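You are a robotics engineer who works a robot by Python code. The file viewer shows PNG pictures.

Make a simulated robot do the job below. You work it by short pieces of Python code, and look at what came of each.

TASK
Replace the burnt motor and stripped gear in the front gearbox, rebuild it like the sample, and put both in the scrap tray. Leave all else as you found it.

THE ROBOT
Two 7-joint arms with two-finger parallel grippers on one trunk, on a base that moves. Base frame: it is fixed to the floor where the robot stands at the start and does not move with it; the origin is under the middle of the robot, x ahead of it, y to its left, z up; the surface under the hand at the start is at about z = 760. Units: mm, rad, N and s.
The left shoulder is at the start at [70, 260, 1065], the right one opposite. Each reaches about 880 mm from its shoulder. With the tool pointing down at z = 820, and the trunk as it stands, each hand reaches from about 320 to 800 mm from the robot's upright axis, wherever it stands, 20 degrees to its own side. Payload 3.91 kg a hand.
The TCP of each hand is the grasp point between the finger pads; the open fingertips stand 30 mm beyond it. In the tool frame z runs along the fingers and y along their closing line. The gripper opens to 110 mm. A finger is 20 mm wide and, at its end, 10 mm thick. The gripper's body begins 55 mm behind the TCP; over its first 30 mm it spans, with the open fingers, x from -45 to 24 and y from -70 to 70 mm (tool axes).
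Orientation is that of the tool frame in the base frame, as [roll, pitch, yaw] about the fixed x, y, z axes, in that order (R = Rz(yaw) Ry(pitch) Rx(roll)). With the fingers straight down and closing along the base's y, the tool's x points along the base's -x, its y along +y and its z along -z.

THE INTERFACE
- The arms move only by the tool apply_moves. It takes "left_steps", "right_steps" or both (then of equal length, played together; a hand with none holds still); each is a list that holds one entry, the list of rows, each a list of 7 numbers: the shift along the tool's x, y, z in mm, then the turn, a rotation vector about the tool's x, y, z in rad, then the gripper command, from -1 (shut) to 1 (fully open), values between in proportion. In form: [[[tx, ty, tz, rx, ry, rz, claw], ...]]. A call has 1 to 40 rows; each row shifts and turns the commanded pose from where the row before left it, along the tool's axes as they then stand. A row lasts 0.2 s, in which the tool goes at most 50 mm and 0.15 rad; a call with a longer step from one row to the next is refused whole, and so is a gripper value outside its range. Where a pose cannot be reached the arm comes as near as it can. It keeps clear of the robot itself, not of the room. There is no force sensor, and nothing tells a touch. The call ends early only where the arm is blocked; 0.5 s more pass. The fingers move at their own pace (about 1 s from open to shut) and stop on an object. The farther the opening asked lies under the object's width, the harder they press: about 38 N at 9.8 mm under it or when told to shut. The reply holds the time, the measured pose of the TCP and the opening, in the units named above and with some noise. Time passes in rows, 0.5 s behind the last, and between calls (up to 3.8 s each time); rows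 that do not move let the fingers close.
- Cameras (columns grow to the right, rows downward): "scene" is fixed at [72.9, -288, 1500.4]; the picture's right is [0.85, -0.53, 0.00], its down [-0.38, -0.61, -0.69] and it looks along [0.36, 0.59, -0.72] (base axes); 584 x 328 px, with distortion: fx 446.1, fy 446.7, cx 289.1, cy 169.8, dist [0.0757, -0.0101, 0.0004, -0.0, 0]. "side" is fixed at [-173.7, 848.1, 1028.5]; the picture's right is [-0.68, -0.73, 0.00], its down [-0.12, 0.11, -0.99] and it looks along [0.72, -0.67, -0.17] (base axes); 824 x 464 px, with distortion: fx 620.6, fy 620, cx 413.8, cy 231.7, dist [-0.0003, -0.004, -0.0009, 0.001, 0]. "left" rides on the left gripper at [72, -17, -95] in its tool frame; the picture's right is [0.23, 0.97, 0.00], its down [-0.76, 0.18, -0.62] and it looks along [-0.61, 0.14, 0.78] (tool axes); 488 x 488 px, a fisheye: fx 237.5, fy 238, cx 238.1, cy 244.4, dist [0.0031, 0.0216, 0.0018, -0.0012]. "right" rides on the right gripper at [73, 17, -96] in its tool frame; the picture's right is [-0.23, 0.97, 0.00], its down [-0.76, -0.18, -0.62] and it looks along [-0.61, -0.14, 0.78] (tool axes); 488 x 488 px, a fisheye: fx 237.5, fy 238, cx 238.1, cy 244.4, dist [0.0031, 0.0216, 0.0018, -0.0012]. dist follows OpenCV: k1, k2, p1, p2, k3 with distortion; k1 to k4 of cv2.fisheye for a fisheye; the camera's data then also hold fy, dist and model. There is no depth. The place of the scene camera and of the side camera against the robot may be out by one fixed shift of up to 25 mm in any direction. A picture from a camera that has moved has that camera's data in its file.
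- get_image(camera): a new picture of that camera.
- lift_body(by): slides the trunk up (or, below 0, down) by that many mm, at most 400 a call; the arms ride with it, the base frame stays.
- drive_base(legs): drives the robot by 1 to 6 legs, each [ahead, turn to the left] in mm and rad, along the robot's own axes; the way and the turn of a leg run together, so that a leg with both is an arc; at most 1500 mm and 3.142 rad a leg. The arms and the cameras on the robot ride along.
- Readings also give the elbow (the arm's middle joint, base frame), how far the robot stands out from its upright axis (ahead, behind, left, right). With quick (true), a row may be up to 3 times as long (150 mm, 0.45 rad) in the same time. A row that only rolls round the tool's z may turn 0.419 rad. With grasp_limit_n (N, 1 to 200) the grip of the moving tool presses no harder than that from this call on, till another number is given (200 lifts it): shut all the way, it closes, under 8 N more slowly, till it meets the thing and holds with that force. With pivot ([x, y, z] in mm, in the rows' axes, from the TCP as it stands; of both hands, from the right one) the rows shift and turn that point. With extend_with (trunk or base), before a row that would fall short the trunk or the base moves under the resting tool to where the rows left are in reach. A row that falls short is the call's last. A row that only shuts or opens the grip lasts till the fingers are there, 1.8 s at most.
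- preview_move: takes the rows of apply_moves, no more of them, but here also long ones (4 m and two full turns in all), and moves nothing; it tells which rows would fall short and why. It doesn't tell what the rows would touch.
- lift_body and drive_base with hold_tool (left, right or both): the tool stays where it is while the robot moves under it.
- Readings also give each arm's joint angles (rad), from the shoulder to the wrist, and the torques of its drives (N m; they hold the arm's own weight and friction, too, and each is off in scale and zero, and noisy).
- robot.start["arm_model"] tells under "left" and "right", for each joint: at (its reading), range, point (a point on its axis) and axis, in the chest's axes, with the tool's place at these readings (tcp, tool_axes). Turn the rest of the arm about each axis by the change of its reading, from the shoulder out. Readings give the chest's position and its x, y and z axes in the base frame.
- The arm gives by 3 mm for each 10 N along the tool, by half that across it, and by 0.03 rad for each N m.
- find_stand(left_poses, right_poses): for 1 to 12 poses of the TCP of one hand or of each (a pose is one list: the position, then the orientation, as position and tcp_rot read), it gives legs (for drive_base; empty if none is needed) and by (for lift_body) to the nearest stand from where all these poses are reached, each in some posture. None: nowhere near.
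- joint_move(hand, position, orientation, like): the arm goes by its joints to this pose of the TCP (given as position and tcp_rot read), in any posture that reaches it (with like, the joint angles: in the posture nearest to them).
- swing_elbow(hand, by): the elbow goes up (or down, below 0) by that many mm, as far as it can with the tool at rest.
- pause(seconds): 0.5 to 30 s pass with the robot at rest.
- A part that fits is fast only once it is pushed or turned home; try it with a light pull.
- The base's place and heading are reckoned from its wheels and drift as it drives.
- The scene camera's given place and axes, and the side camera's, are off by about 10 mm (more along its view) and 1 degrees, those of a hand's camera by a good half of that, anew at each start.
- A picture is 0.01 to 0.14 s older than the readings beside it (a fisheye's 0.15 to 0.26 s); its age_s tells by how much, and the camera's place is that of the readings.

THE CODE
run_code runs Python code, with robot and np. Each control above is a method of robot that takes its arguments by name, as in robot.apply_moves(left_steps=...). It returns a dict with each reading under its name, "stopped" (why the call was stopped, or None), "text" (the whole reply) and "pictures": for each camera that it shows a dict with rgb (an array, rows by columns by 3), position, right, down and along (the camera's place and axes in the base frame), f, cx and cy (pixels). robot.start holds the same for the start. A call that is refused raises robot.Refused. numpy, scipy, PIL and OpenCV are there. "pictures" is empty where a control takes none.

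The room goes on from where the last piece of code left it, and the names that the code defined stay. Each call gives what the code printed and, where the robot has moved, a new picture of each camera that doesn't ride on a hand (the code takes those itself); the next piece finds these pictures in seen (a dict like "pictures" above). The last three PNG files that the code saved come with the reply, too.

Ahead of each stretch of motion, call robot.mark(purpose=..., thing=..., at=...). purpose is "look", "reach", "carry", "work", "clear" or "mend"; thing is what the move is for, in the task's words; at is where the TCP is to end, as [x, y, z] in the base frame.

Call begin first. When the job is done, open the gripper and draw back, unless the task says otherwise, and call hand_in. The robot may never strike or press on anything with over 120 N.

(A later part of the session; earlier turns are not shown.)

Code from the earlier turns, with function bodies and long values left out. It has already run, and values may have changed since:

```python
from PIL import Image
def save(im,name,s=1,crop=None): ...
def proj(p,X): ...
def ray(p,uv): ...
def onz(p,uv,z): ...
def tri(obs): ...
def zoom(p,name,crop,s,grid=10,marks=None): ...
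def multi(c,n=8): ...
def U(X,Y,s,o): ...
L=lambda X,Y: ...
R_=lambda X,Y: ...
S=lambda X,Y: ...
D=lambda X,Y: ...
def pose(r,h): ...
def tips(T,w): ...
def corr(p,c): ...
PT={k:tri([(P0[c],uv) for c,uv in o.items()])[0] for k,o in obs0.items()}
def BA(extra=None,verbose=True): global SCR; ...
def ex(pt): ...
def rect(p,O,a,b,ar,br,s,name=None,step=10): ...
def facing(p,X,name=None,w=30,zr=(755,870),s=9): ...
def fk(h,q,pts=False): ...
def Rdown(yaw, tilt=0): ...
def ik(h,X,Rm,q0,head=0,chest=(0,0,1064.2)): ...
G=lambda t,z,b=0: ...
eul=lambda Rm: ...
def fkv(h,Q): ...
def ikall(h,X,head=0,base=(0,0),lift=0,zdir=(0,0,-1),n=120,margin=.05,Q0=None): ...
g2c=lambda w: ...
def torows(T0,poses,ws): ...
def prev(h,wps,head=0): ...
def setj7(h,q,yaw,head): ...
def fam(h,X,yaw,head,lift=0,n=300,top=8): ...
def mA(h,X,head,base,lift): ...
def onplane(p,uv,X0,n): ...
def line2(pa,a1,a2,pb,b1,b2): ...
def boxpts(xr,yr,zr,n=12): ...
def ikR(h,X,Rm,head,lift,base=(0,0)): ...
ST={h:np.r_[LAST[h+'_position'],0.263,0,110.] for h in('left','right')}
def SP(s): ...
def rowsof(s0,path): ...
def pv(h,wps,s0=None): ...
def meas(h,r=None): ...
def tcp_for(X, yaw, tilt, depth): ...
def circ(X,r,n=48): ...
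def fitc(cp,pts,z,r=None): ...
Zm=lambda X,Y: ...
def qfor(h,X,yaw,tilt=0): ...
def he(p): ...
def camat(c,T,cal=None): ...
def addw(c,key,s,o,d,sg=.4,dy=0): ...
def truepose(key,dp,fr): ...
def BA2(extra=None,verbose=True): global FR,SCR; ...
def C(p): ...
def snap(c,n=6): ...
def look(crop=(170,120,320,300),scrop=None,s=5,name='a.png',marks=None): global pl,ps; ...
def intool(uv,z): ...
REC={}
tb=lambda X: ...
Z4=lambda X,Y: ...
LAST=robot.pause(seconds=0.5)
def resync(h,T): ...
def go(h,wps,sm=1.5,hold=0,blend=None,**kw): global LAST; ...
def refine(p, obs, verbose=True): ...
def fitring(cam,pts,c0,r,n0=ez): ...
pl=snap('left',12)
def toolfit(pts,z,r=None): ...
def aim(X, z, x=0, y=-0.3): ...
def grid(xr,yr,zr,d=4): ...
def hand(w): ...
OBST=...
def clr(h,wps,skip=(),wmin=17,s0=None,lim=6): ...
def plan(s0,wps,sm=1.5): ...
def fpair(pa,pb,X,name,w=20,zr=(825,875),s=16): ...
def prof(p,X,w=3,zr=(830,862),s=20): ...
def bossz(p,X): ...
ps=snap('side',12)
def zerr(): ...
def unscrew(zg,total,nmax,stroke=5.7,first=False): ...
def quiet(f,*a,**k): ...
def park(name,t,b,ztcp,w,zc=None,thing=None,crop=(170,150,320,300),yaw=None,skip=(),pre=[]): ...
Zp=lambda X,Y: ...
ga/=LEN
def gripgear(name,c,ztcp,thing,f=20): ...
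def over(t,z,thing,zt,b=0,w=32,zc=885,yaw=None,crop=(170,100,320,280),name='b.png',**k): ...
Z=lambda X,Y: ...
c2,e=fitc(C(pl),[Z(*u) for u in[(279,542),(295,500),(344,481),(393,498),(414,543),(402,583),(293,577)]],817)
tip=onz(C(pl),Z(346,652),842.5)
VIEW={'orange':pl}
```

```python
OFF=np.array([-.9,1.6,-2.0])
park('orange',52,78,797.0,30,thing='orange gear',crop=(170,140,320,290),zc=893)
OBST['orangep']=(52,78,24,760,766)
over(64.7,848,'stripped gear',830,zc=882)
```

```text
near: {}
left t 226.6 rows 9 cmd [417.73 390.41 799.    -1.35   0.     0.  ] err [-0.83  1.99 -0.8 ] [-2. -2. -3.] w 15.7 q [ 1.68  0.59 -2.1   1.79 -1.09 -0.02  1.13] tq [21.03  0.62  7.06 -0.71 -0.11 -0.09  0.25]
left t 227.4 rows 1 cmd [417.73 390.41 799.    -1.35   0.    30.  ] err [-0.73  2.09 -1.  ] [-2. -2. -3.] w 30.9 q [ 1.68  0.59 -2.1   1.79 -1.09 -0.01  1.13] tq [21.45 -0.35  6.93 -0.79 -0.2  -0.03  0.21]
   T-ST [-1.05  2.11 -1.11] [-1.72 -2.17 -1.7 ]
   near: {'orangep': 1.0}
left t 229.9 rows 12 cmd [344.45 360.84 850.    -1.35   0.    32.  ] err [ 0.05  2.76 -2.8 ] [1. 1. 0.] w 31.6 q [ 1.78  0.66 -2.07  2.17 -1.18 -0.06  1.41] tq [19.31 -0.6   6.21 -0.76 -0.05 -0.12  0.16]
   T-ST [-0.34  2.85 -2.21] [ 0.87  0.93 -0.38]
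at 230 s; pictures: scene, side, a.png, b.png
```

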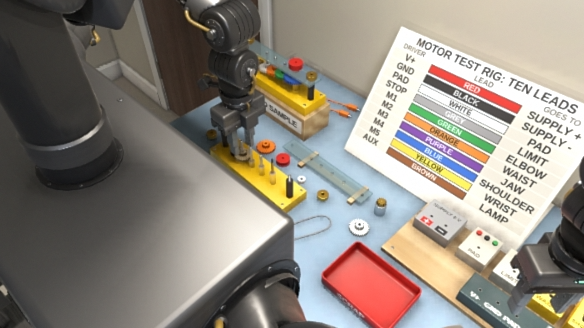

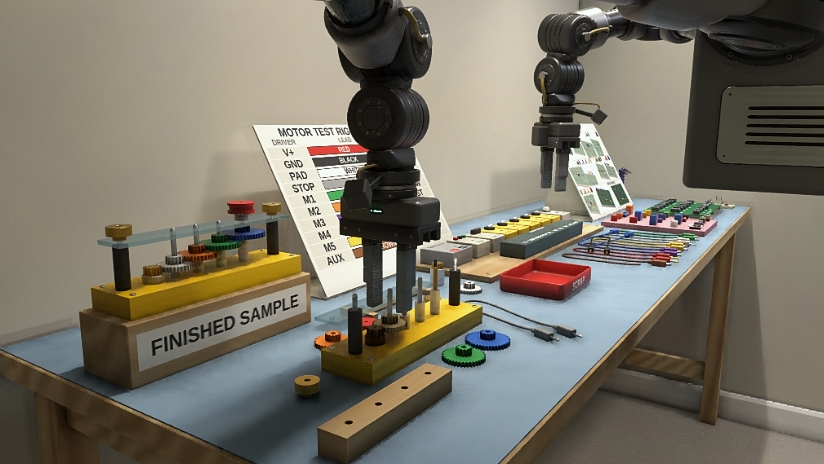

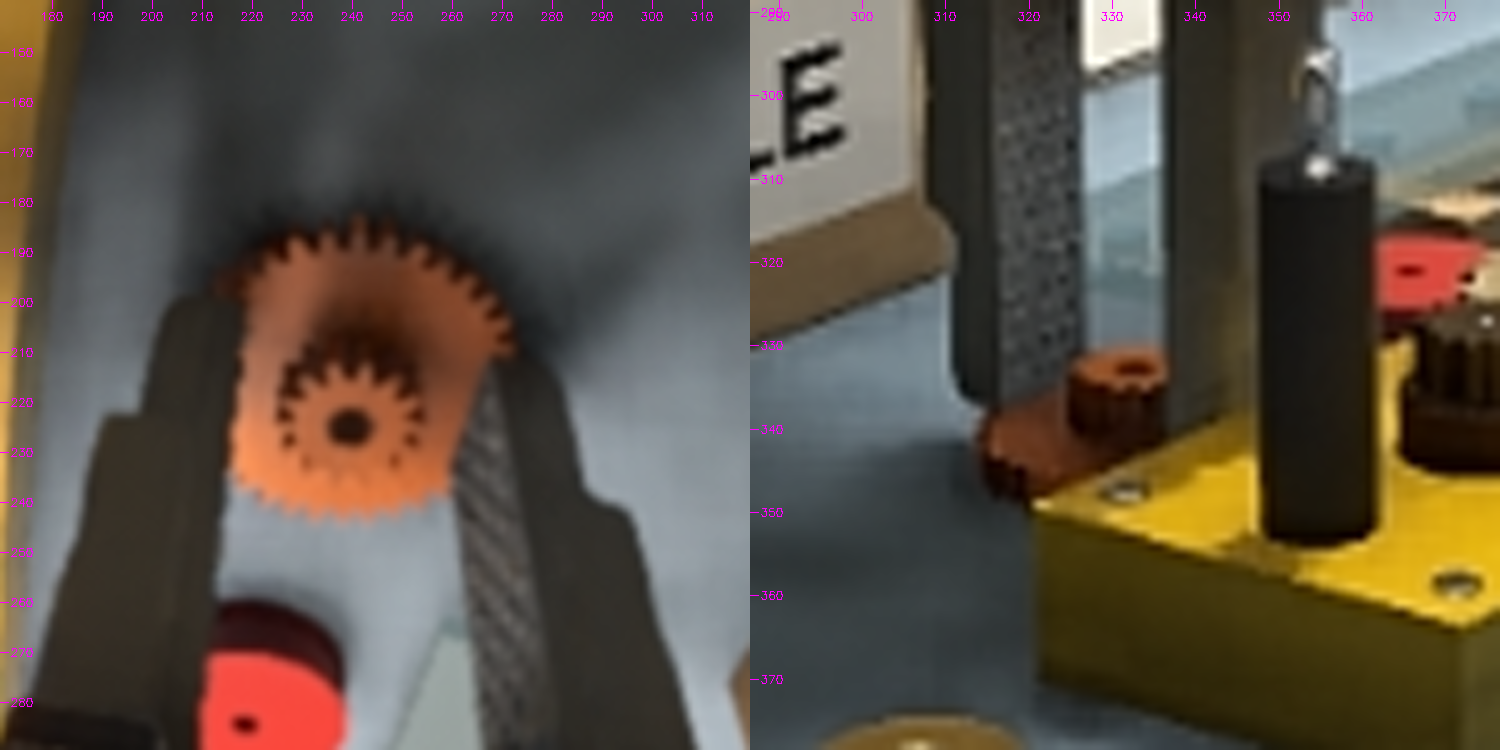

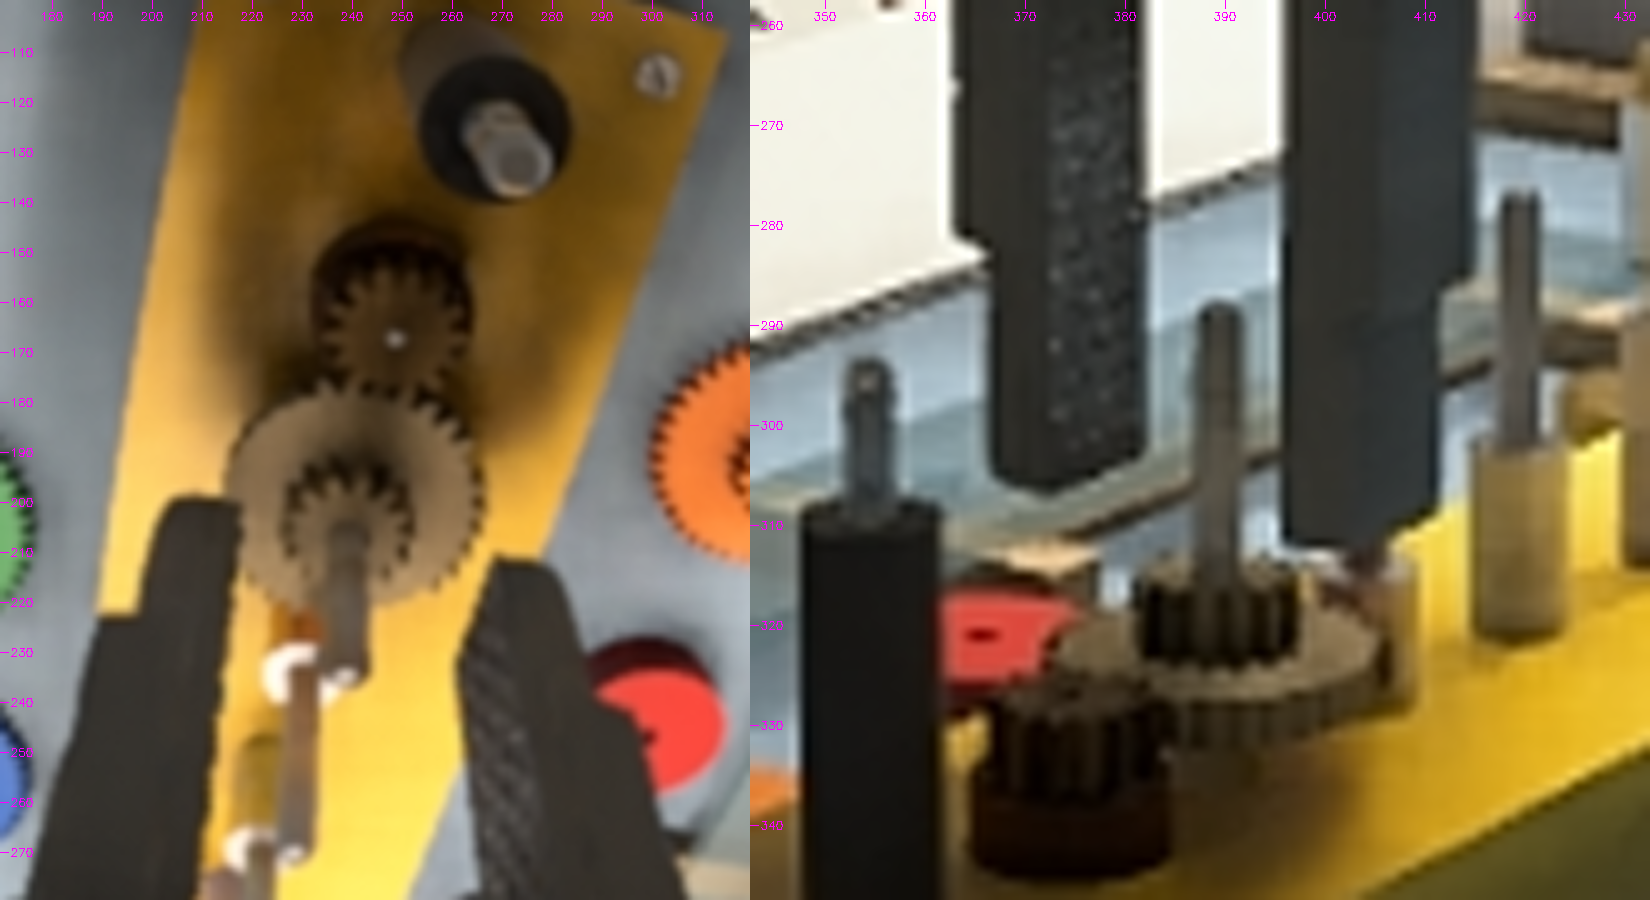

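```python
c2,e=fitc(C(pl),[Z(*u) for u in[(281,530),(298,487),(347,468),(396,487),(415,532),(403,572),(294,566)]],809);print(tb(np.r_[c2[:2],0]),c2[2],e)
tip=onz(C(pl),Z(346,675),842.5)
print(tb(tip),tb(onz(C(pl),Z(293,852),842.5)),tb(onz(C(pl),Z(396,338),801.8)),tb(onz(C(pl),Z(519,163),850)),tb(onz(C(pl),Z(659,75),784.8)))
VIEW['white']=pl
gripgear('old',(c2[:2]+tip[:2])/2,830.2,'stripped gear')
go('left',[dict(d=(0,0,48),v=8)],sm=1,hold=1)
look(crop=(180,130,310,280),s=6,name='c.png');REC['old']['clear']=dict(ST=ST['left'].copy(),pl=pl,ps=ps)
del OBST['white'];OBST['sl1']=(64.7,0,5.5,784,793);OBST['motor']=(36.3,0,12,784,802)
```

```text
[60.35 -0.56  0.  ] 9.611582677710137 0.5186751556213345
[ 59.79  -1.23 842.5 ] [ 89.61  -1.38 842.5 ] [ 33.85  -0.32 801.8 ] [ -2.12  -0.74 850.  ] [ -7.98  27.11 784.8 ]
   near: {'white': 1.4}
left t 231.2 rows 5 cmd [342.39 363.99 832.41  -1.35   0.    30.  ] err [ 0.71  1.41 -1.01] [2. 3. 0.] w 29.4 q [ 1.74  0.67 -2.08  2.15 -1.16 -0.1   1.39] tq [17.87 -0.34  6.53 -0.31 -0.02 -0.16  0.17]
left t 232.1 rows 1 cmd [342.39 363.99 832.41  -1.35   0.     0.  ] err [ 1.01  1.31 -0.81] [2. 3. 0.] w 15.6 q [ 1.74  0.67 -2.08  2.15 -1.16 -0.09  1.39] tq [19.04 -0.21  6.53 -0.4  -0.13 -0.04  0.2 ]
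   T-ST [ 0.46  0.88 -0.63] [ 1.44  2.71 -0.51]
left t 233.4 rows 6 cmd [342.39 363.99 844.41  -1.35   0.     0.  ] err [-0.49  1.11 -1.71] [2. 3. 0.] w 15.6 q [ 1.78  0.66 -2.09  2.16 -1.16 -0.07  1.4 ] tq [18.86 -0.62  6.61 -0.59 -0.19  0.03  0.22]
   T-ST [-0.62  1.4  -1.99] [ 2.08  3.32 -0.16]
left t 235.2 rows 8 cmd [342.39 363.99 892.41  -1.35   0.     0.  ] err [-0.89  1.21 -1.61] [2. 3. 0.] w 15.6 q [ 1.89  0.68 -2.04  2.22 -1.22  0.04  1.45] tq [18.73 -1.52  6.88 -0.85 -0.25  0.1   0.26]
   T-ST [-1.27  1.58 -1.95] [ 1.42  3.66 -0.41]
at 235 s; pictures: scene, side, a.png, b.png, c.png
```

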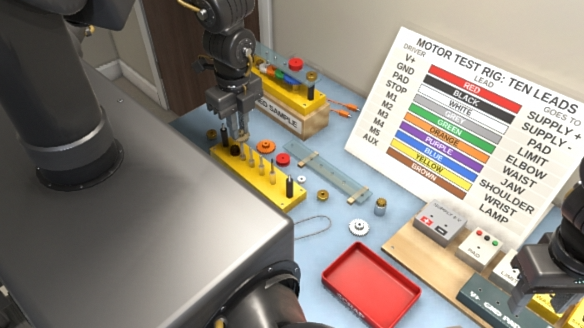

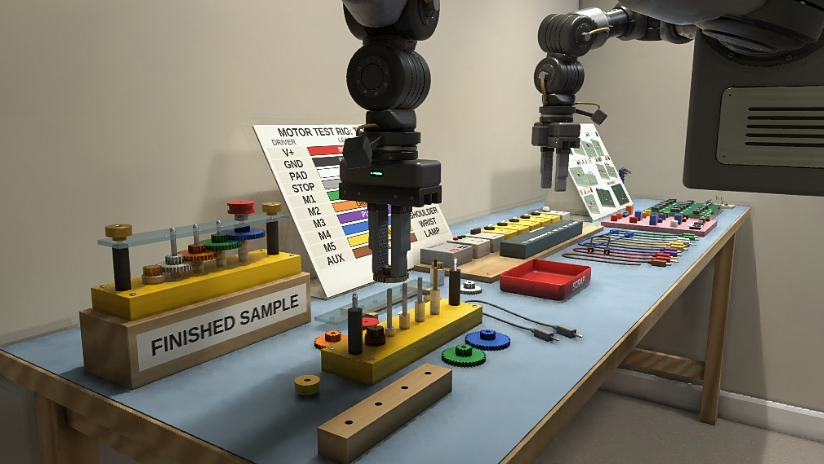

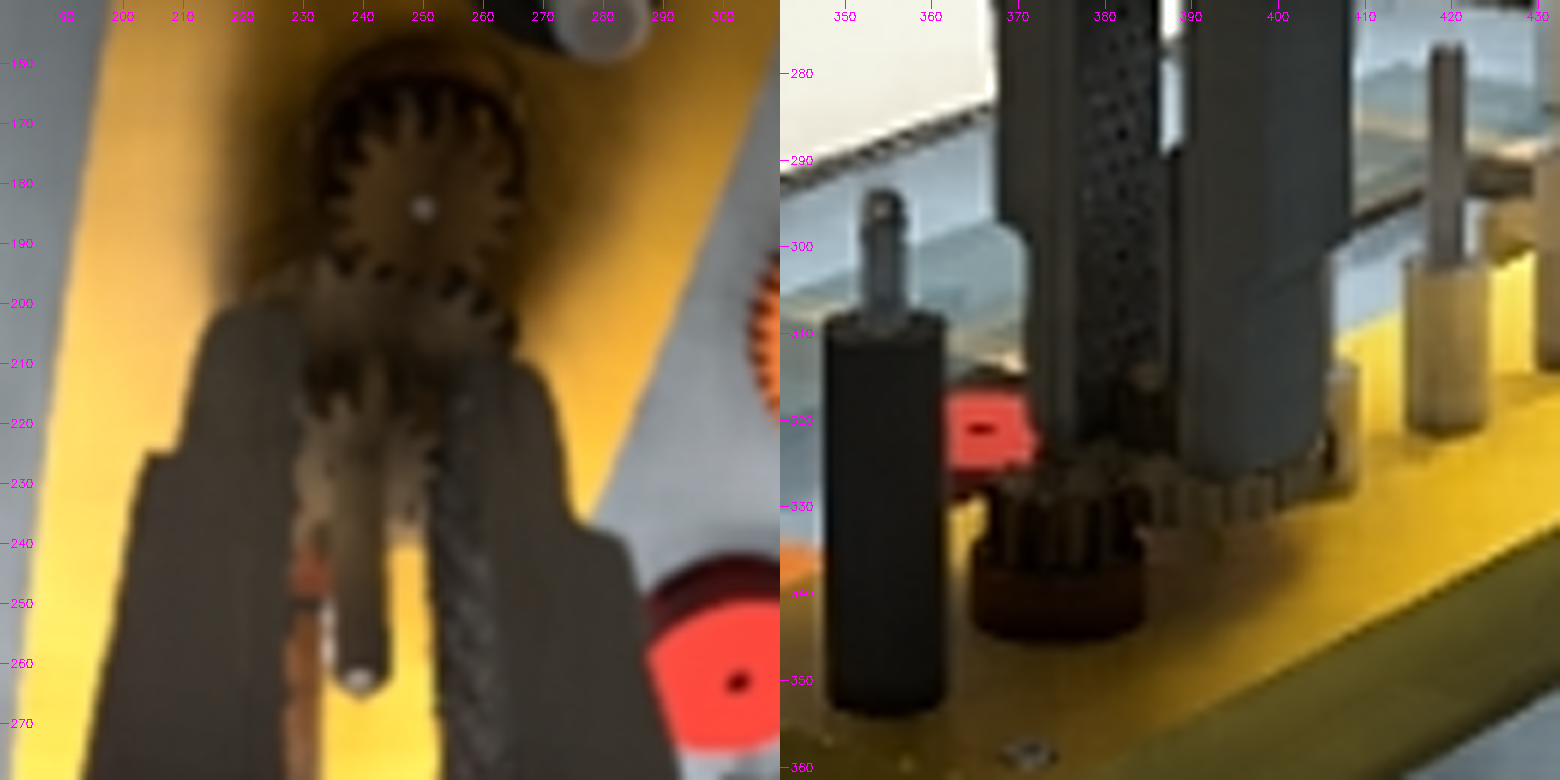

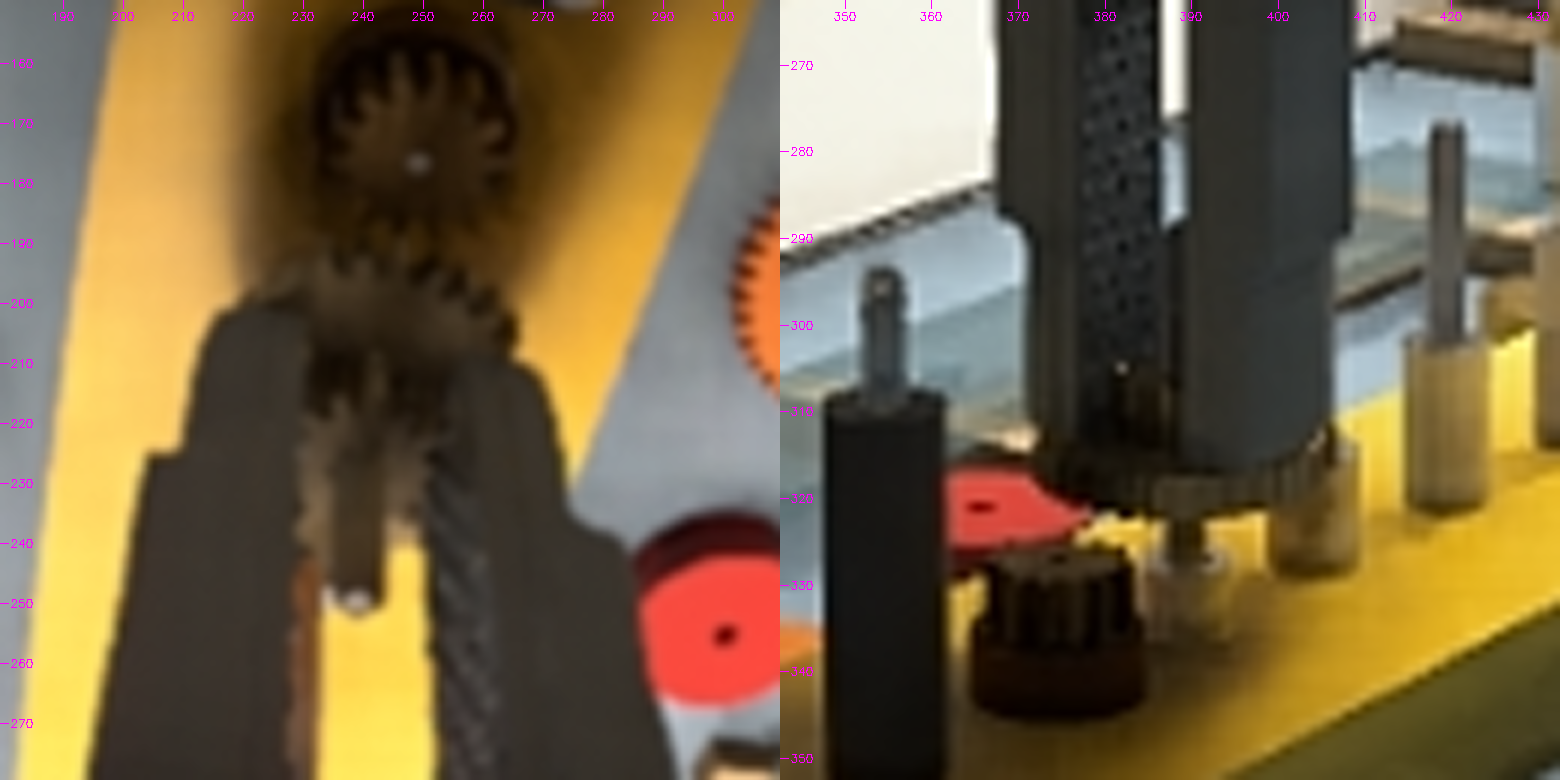

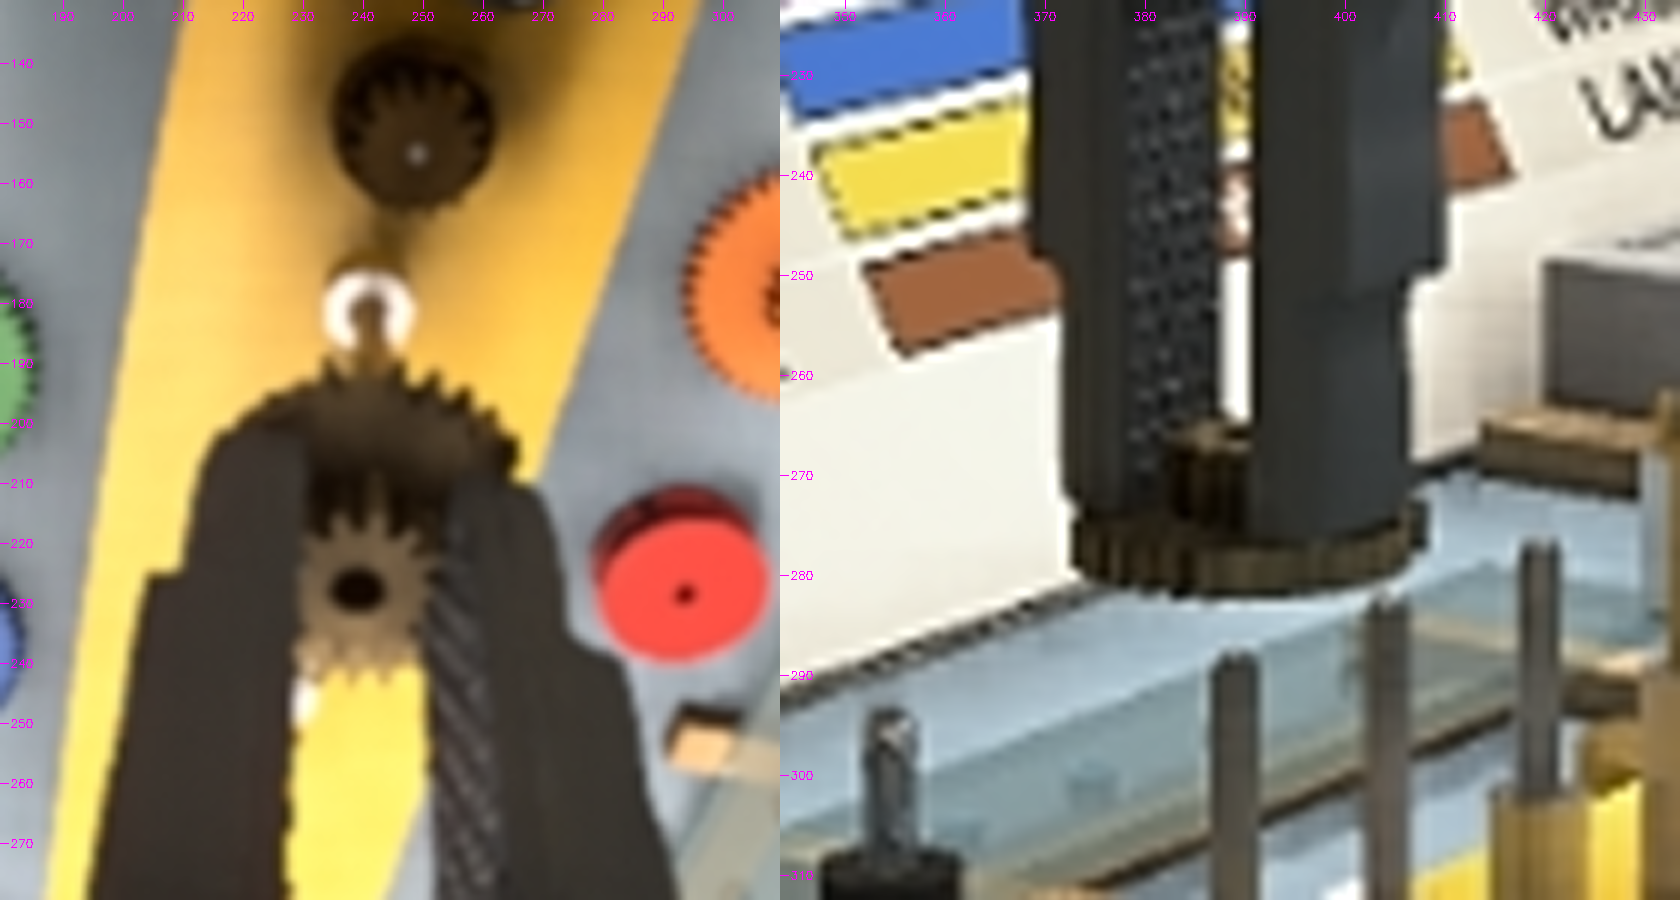

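```python
OFF=np.array([-.6,1.5,-1.7])
pv('left',[dict(z=907),dict(p=G(355,907,-58)),dict(p=G(355,799,-58))])
park('old',355,-58,798.0,30,thing='stripped gear',crop=(120,100,360,300),zc=907,pre=[dict(p=ST['left'][:3]+ga*20+[0,0,15],v=16)])
OBST['oldp']=(355,-58,21.3,760,766)
W=[dict(z=830,v=20),dict(z=893,v=32),dict(p=G(250,897,-40)-OFF,v=40),dict(p=G(36.3,890)-OFF,v=40,w=36),dict(p=G(36.3,850)-OFF,v=20),dict(p=G(36.3,840)-OFF,v=8)]
clr('left',W)
robot.mark(purpose='reach',thing='burnt motor',at=list(G(36.3,816)))
go('left',W,hold=2);look(crop=(170,100,320,280),name='b.png')
```

```text
13 rows: every row is in reach
   near: {}
left t 238.9 rows 17 cmd [351.53  64.99 799.7   -1.35   0.     0.  ] err [ 0.47  1.41 -0.1 ] [-2. -2. -1.] w 15.6 q [ 1.65 -0.17 -2.    1.91 -1.12 -0.07  2.01] tq [18.51  1.39  6.87 -0.87 -0.12 -0.17  0.23]
left t 239.5 rows 1 cmd [351.53  64.99 799.7   -1.35   0.    30.  ] err [-0.43  2.91 -0.8 ] [-2. -2. -1.] w 29.6 q [ 1.65 -0.17 -2.    1.92 -1.12 -0.07  2.01] tq [18.55  1.82  6.97 -0.49 -0.14  0.    0.2 ]
   T-ST [-0.56  2.12 -0.73] [-1.25 -2.55 -0.74]
   near: {'t4': 4.8, 'oldp': 2.0}
left t 243.4 rows 19 cmd [337.89 388.64 841.7   -1.35   0.    36.  ] err [ 0.01  2.26 -1.2 ] [ 3.  0. -3.] w 36.0 q [ 1.79  0.73 -2.1   2.15 -1.16 -0.07  1.32] tq [18.67 -0.52  6.33 -0.52 -0.15 -0.04  0.24]
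   T-ST [-0.35  2.75 -1.41] [ 3.91  1.2  -2.88]
at 243 s; pictures: scene, side, b.png
```

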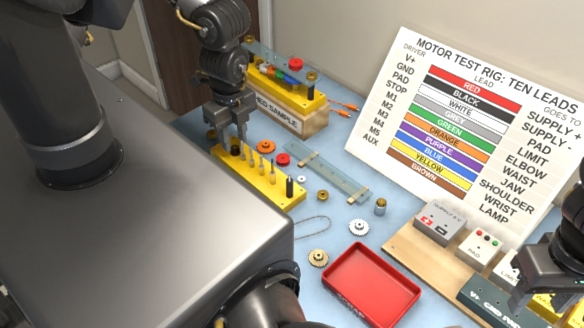

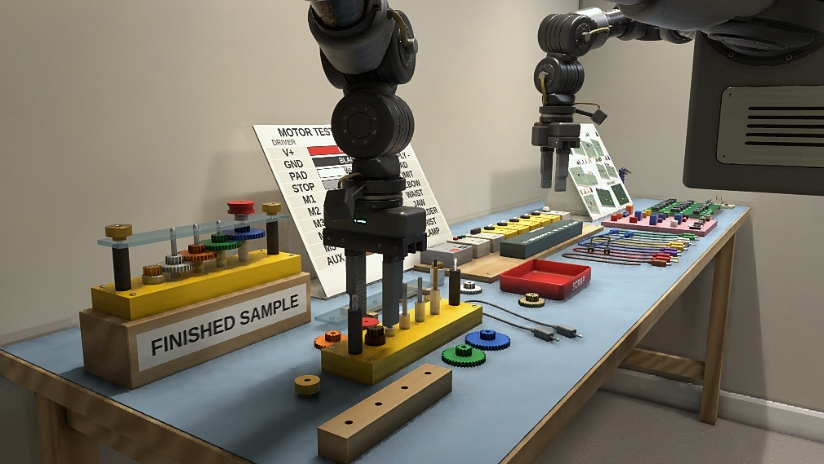

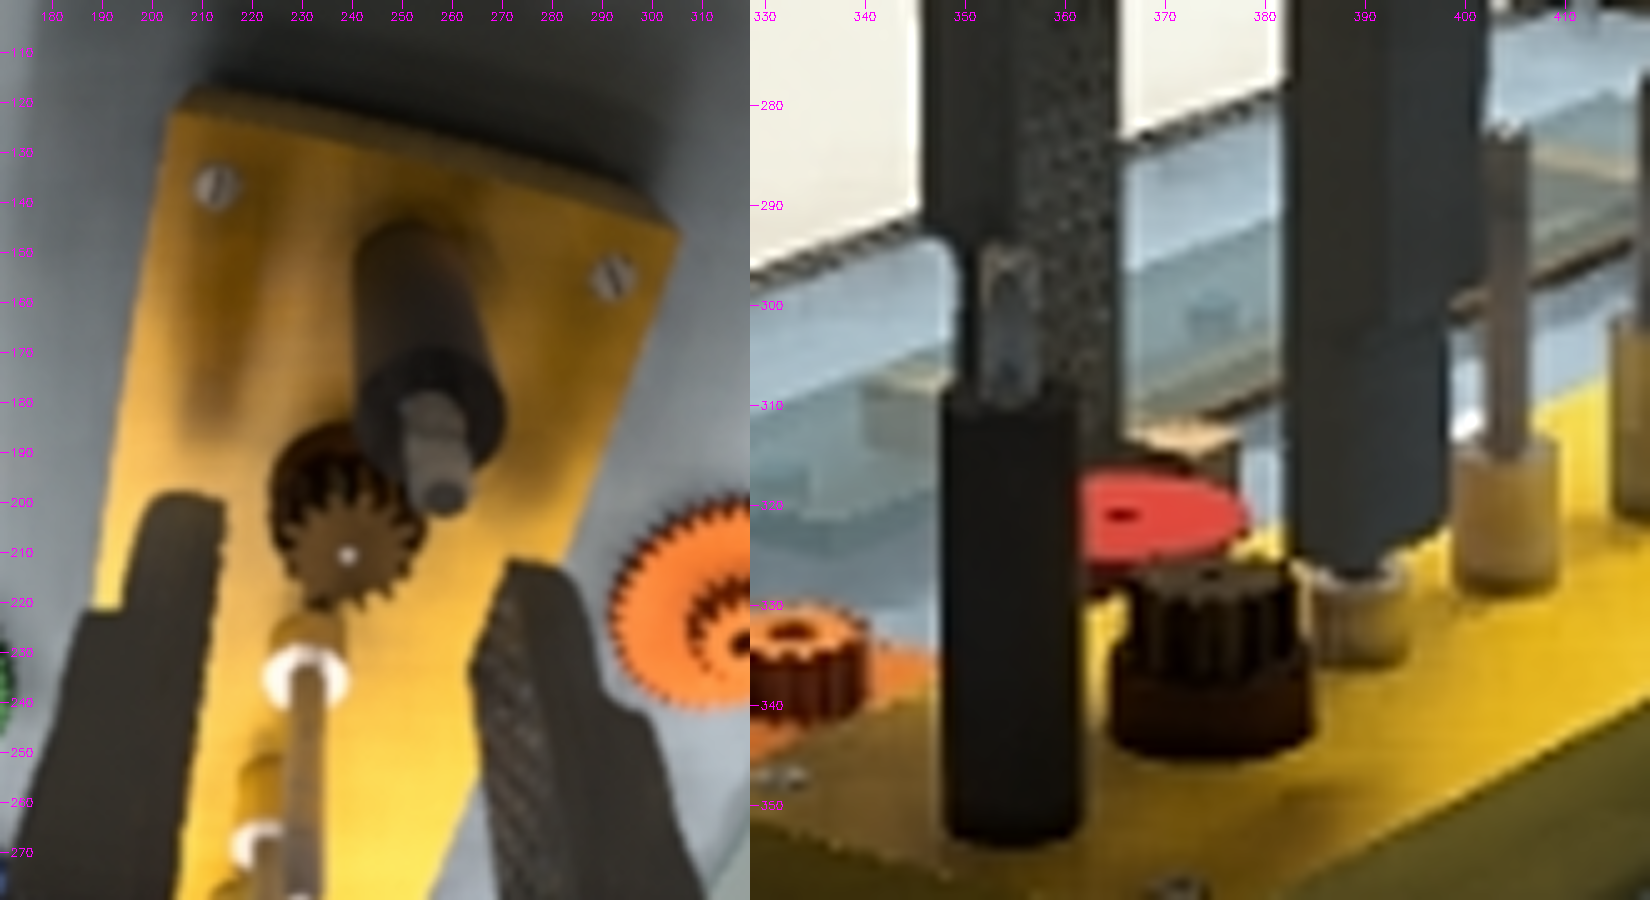

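```python
refine(pl,[(PT['sNL'],Z(216,188)),(PT['sFL'],Z(613,277)),(PT['m'],Z(348,555))])
X=onz(C(pl),Z(348,555),801.8);print(tb(X),tb(onz(C(pl),Z(306,680),793)),tb(onz(C(pl),Z(443,497),850)));VIEW['motor']=pl
p=aim(X,815.6,y=-.4)
clr('left',[dict(p=p)],lim=8)
go('left',[dict(p=p+[0,0,7],v=9),dict(p=p,v=5)])
go('left',[dict(w=0,n=1)],sm=0,grasp_limit_n=38,hold=1)
look(crop=(180,150,310,280),s=6,name='a.png');REC['motor']=dict(ST=ST['left'].copy(),pl=pl,ps=ps,w=LAST['left_grip_width'])
robot.mark(purpose='work',thing='burnt motor',at=list(p+[0,0,40]))
go('left',[dict(d=(0,0,8),v=2.5)],sm=1,hold=1)
look(crop=(180,150,310,280),s=6,name='b.png');REC['motor']['up']=dict(ST=ST['left'].copy(),pl=pl,ps=ps)
```

```text
refine [ 0.55 -0.33  0.24 -0.05  0.    0.05] res [-0.06 -0.16 -0.1   0.02  0.19  0.23] true-ST [ 0.2   2.42 -1.17]
[ 35.91   0.37 801.8 ] [ 65.37   0.36 793.  ] [ -0.62   0.32 850.  ]
   near: {'base': 1.1, 'motor': 5.8}
left t 244.8 rows 5 cmd [337.76 388.27 816.77  -1.35   0.    36.  ] err [-1.56  2.43 -1.67] [ 3.  0. -3.] w 36.0 q [ 1.72  0.72 -2.11  2.12 -1.14 -0.13  1.3 ] tq [18.34 -0.05  6.49 -0.19 -0.06 -0.11  0.17]
left t 245.5 rows 2 cmd [337.76 388.27 816.77  -1.35   0.     0.  ] err [-1.36  2.43 -1.77] [ 3.  0. -3.] w 22.4 q [ 1.72  0.72 -2.11  2.12 -1.14 -0.13  1.3 ] tq [18.3  -0.32  6.47 -0.39 -0.14 -0.03  0.23]
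   T-ST [-2.34  2.25 -1.48] [ 2.91  0.28 -2.43]
left t 246.8 rows 6 cmd [337.76 388.27 824.77  -1.35   0.     0.  ] err [ 0.04  2.23 -1.37] [ 3.  0. -3.] w 22.4 q [ 1.74  0.72 -2.1   2.13 -1.15 -0.11  1.31] tq [18.5  -0.49  6.59 -0.42 -0.13 -0.09  0.18]
   T-ST [-0.06  2.24 -2.04] [ 3.8   0.19 -2.12]
at 247 s; pictures: scene, side, a.png, b.png
```

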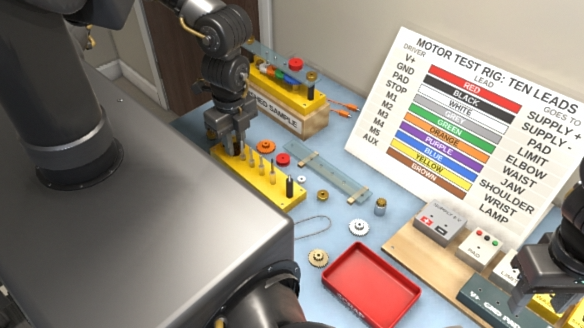

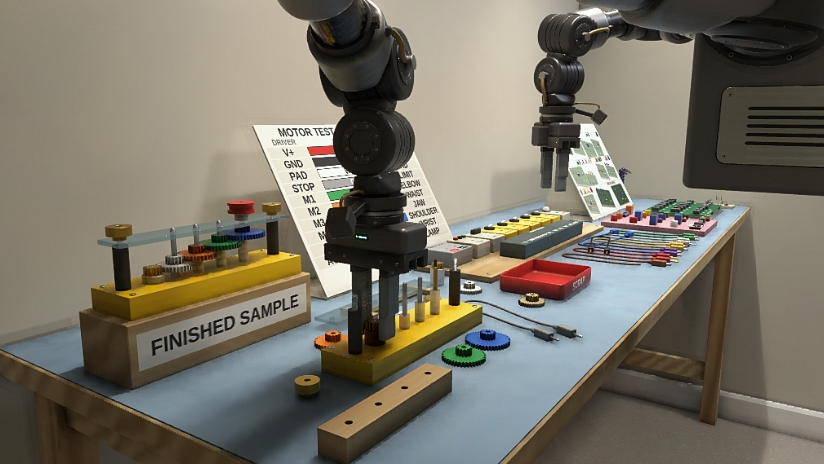

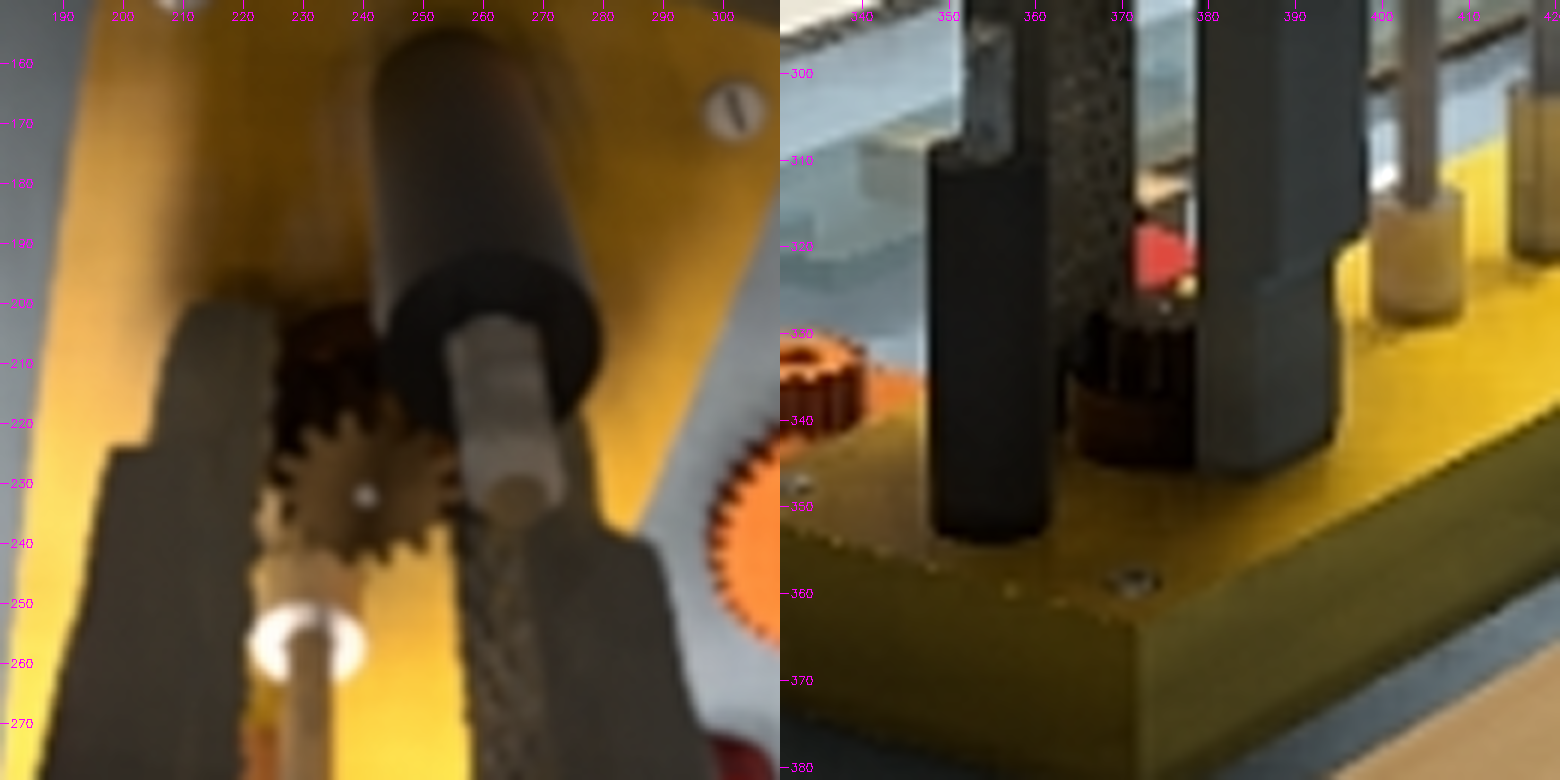

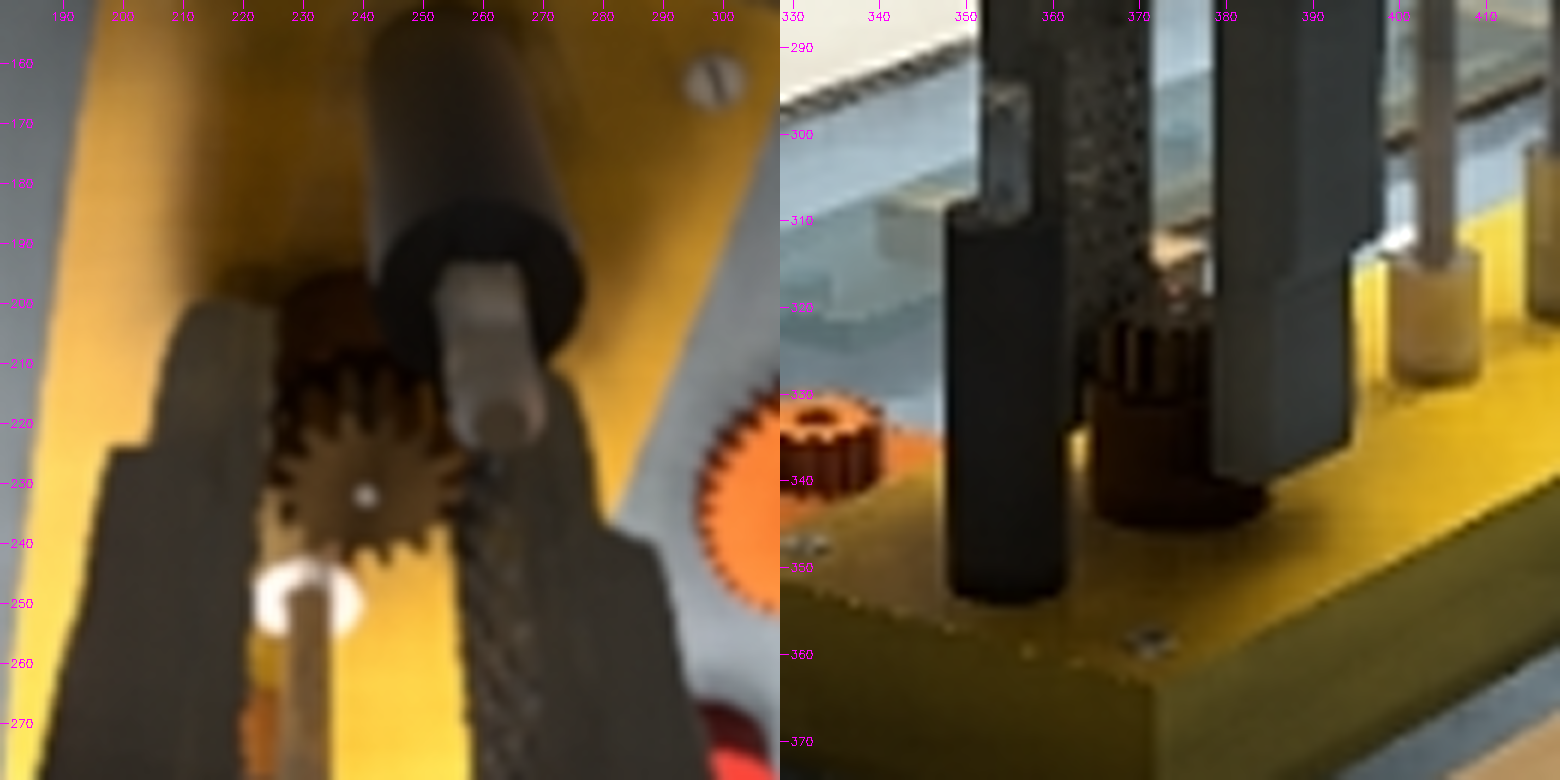

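```python
import inspect
for k,v in OBST.items(): print(k,v)
look(crop=(150,110,330,330),s=4,name='a.png')
Image.fromarray(pl['rgb']).resize((976,976),Image.LANCZOS).save('b.png')
Image.fromarray(ps['rgb']).resize((1648,928),Image.LANCZOS).save('c.png')
```

```text
base (-14, 231, -35, 35, 760, 784)
postL (0, 0, 8, 784, 833)
postR (217.2, 0, 8, 784, 833)
studL (0, 0, 3, 833, 853)
studR (217.2, 0, 3, 833, 853)
t1 (64.8, 0, 3, 784, 843)
t2 (95.4, 0, 3, 784, 843)
t3 (129, 0, 3, 784, 843)
t4 (165.3, 0, 3, 784, 859)
rack (-148, 21, -110, -78, 760, 784)
sample (-165, 100, 158, 245, 760, 822)
sample2 (-160, 95, 165, 240, 822, 922)
tray (390, 540, -95, 22, 760, 787)
rig (428, 900, 50, 215, 760, 772)
rigbox (438, 900, 130, 215, 760, 802)
chart (188, 615, 208, 400, 760, 1025)
red (115, 75, 17, 760, 773)
spacer (190, 66, 9, 760, 768)
newmotor (364, 121, 12, 760, 797)
newgear (364, 56, 21.3, 760, 776)
H1 (151, 165, 87, 153, 760, 772)
H2 (303, 318, 87, 153, 760, 772)
H3 (151, 318, 113, 127, 760, 772)
nutRp (258, 62, 13, 760, 775)
nutLp (-68, 8, 13, 760, 775)
platep (86, 332, 100, 141, 760, 773)
sl4 (165.2, 0, 5.5, 784, 817)
bluep (167, -78, 28, 760, 766)
sl3 (129, 0, 5.5, 784, 809)
greenp (103, -78, 26, 760, 766)
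sl2 (95.4, 0, 5.5, 784, 801)
orangep (52, 78, 24, 760, 766)
sl1 (64.7, 0, 5.5, 784, 793)
motor (36.3, 0, 12, 784, 802)
oldp (355, -58, 21.3, 760, 766)
   T-ST [-0.06  2.24 -2.04] [ 3.8   0.19 -2.12]
at 247 s; pictures: a.png, b.png, c.png
```

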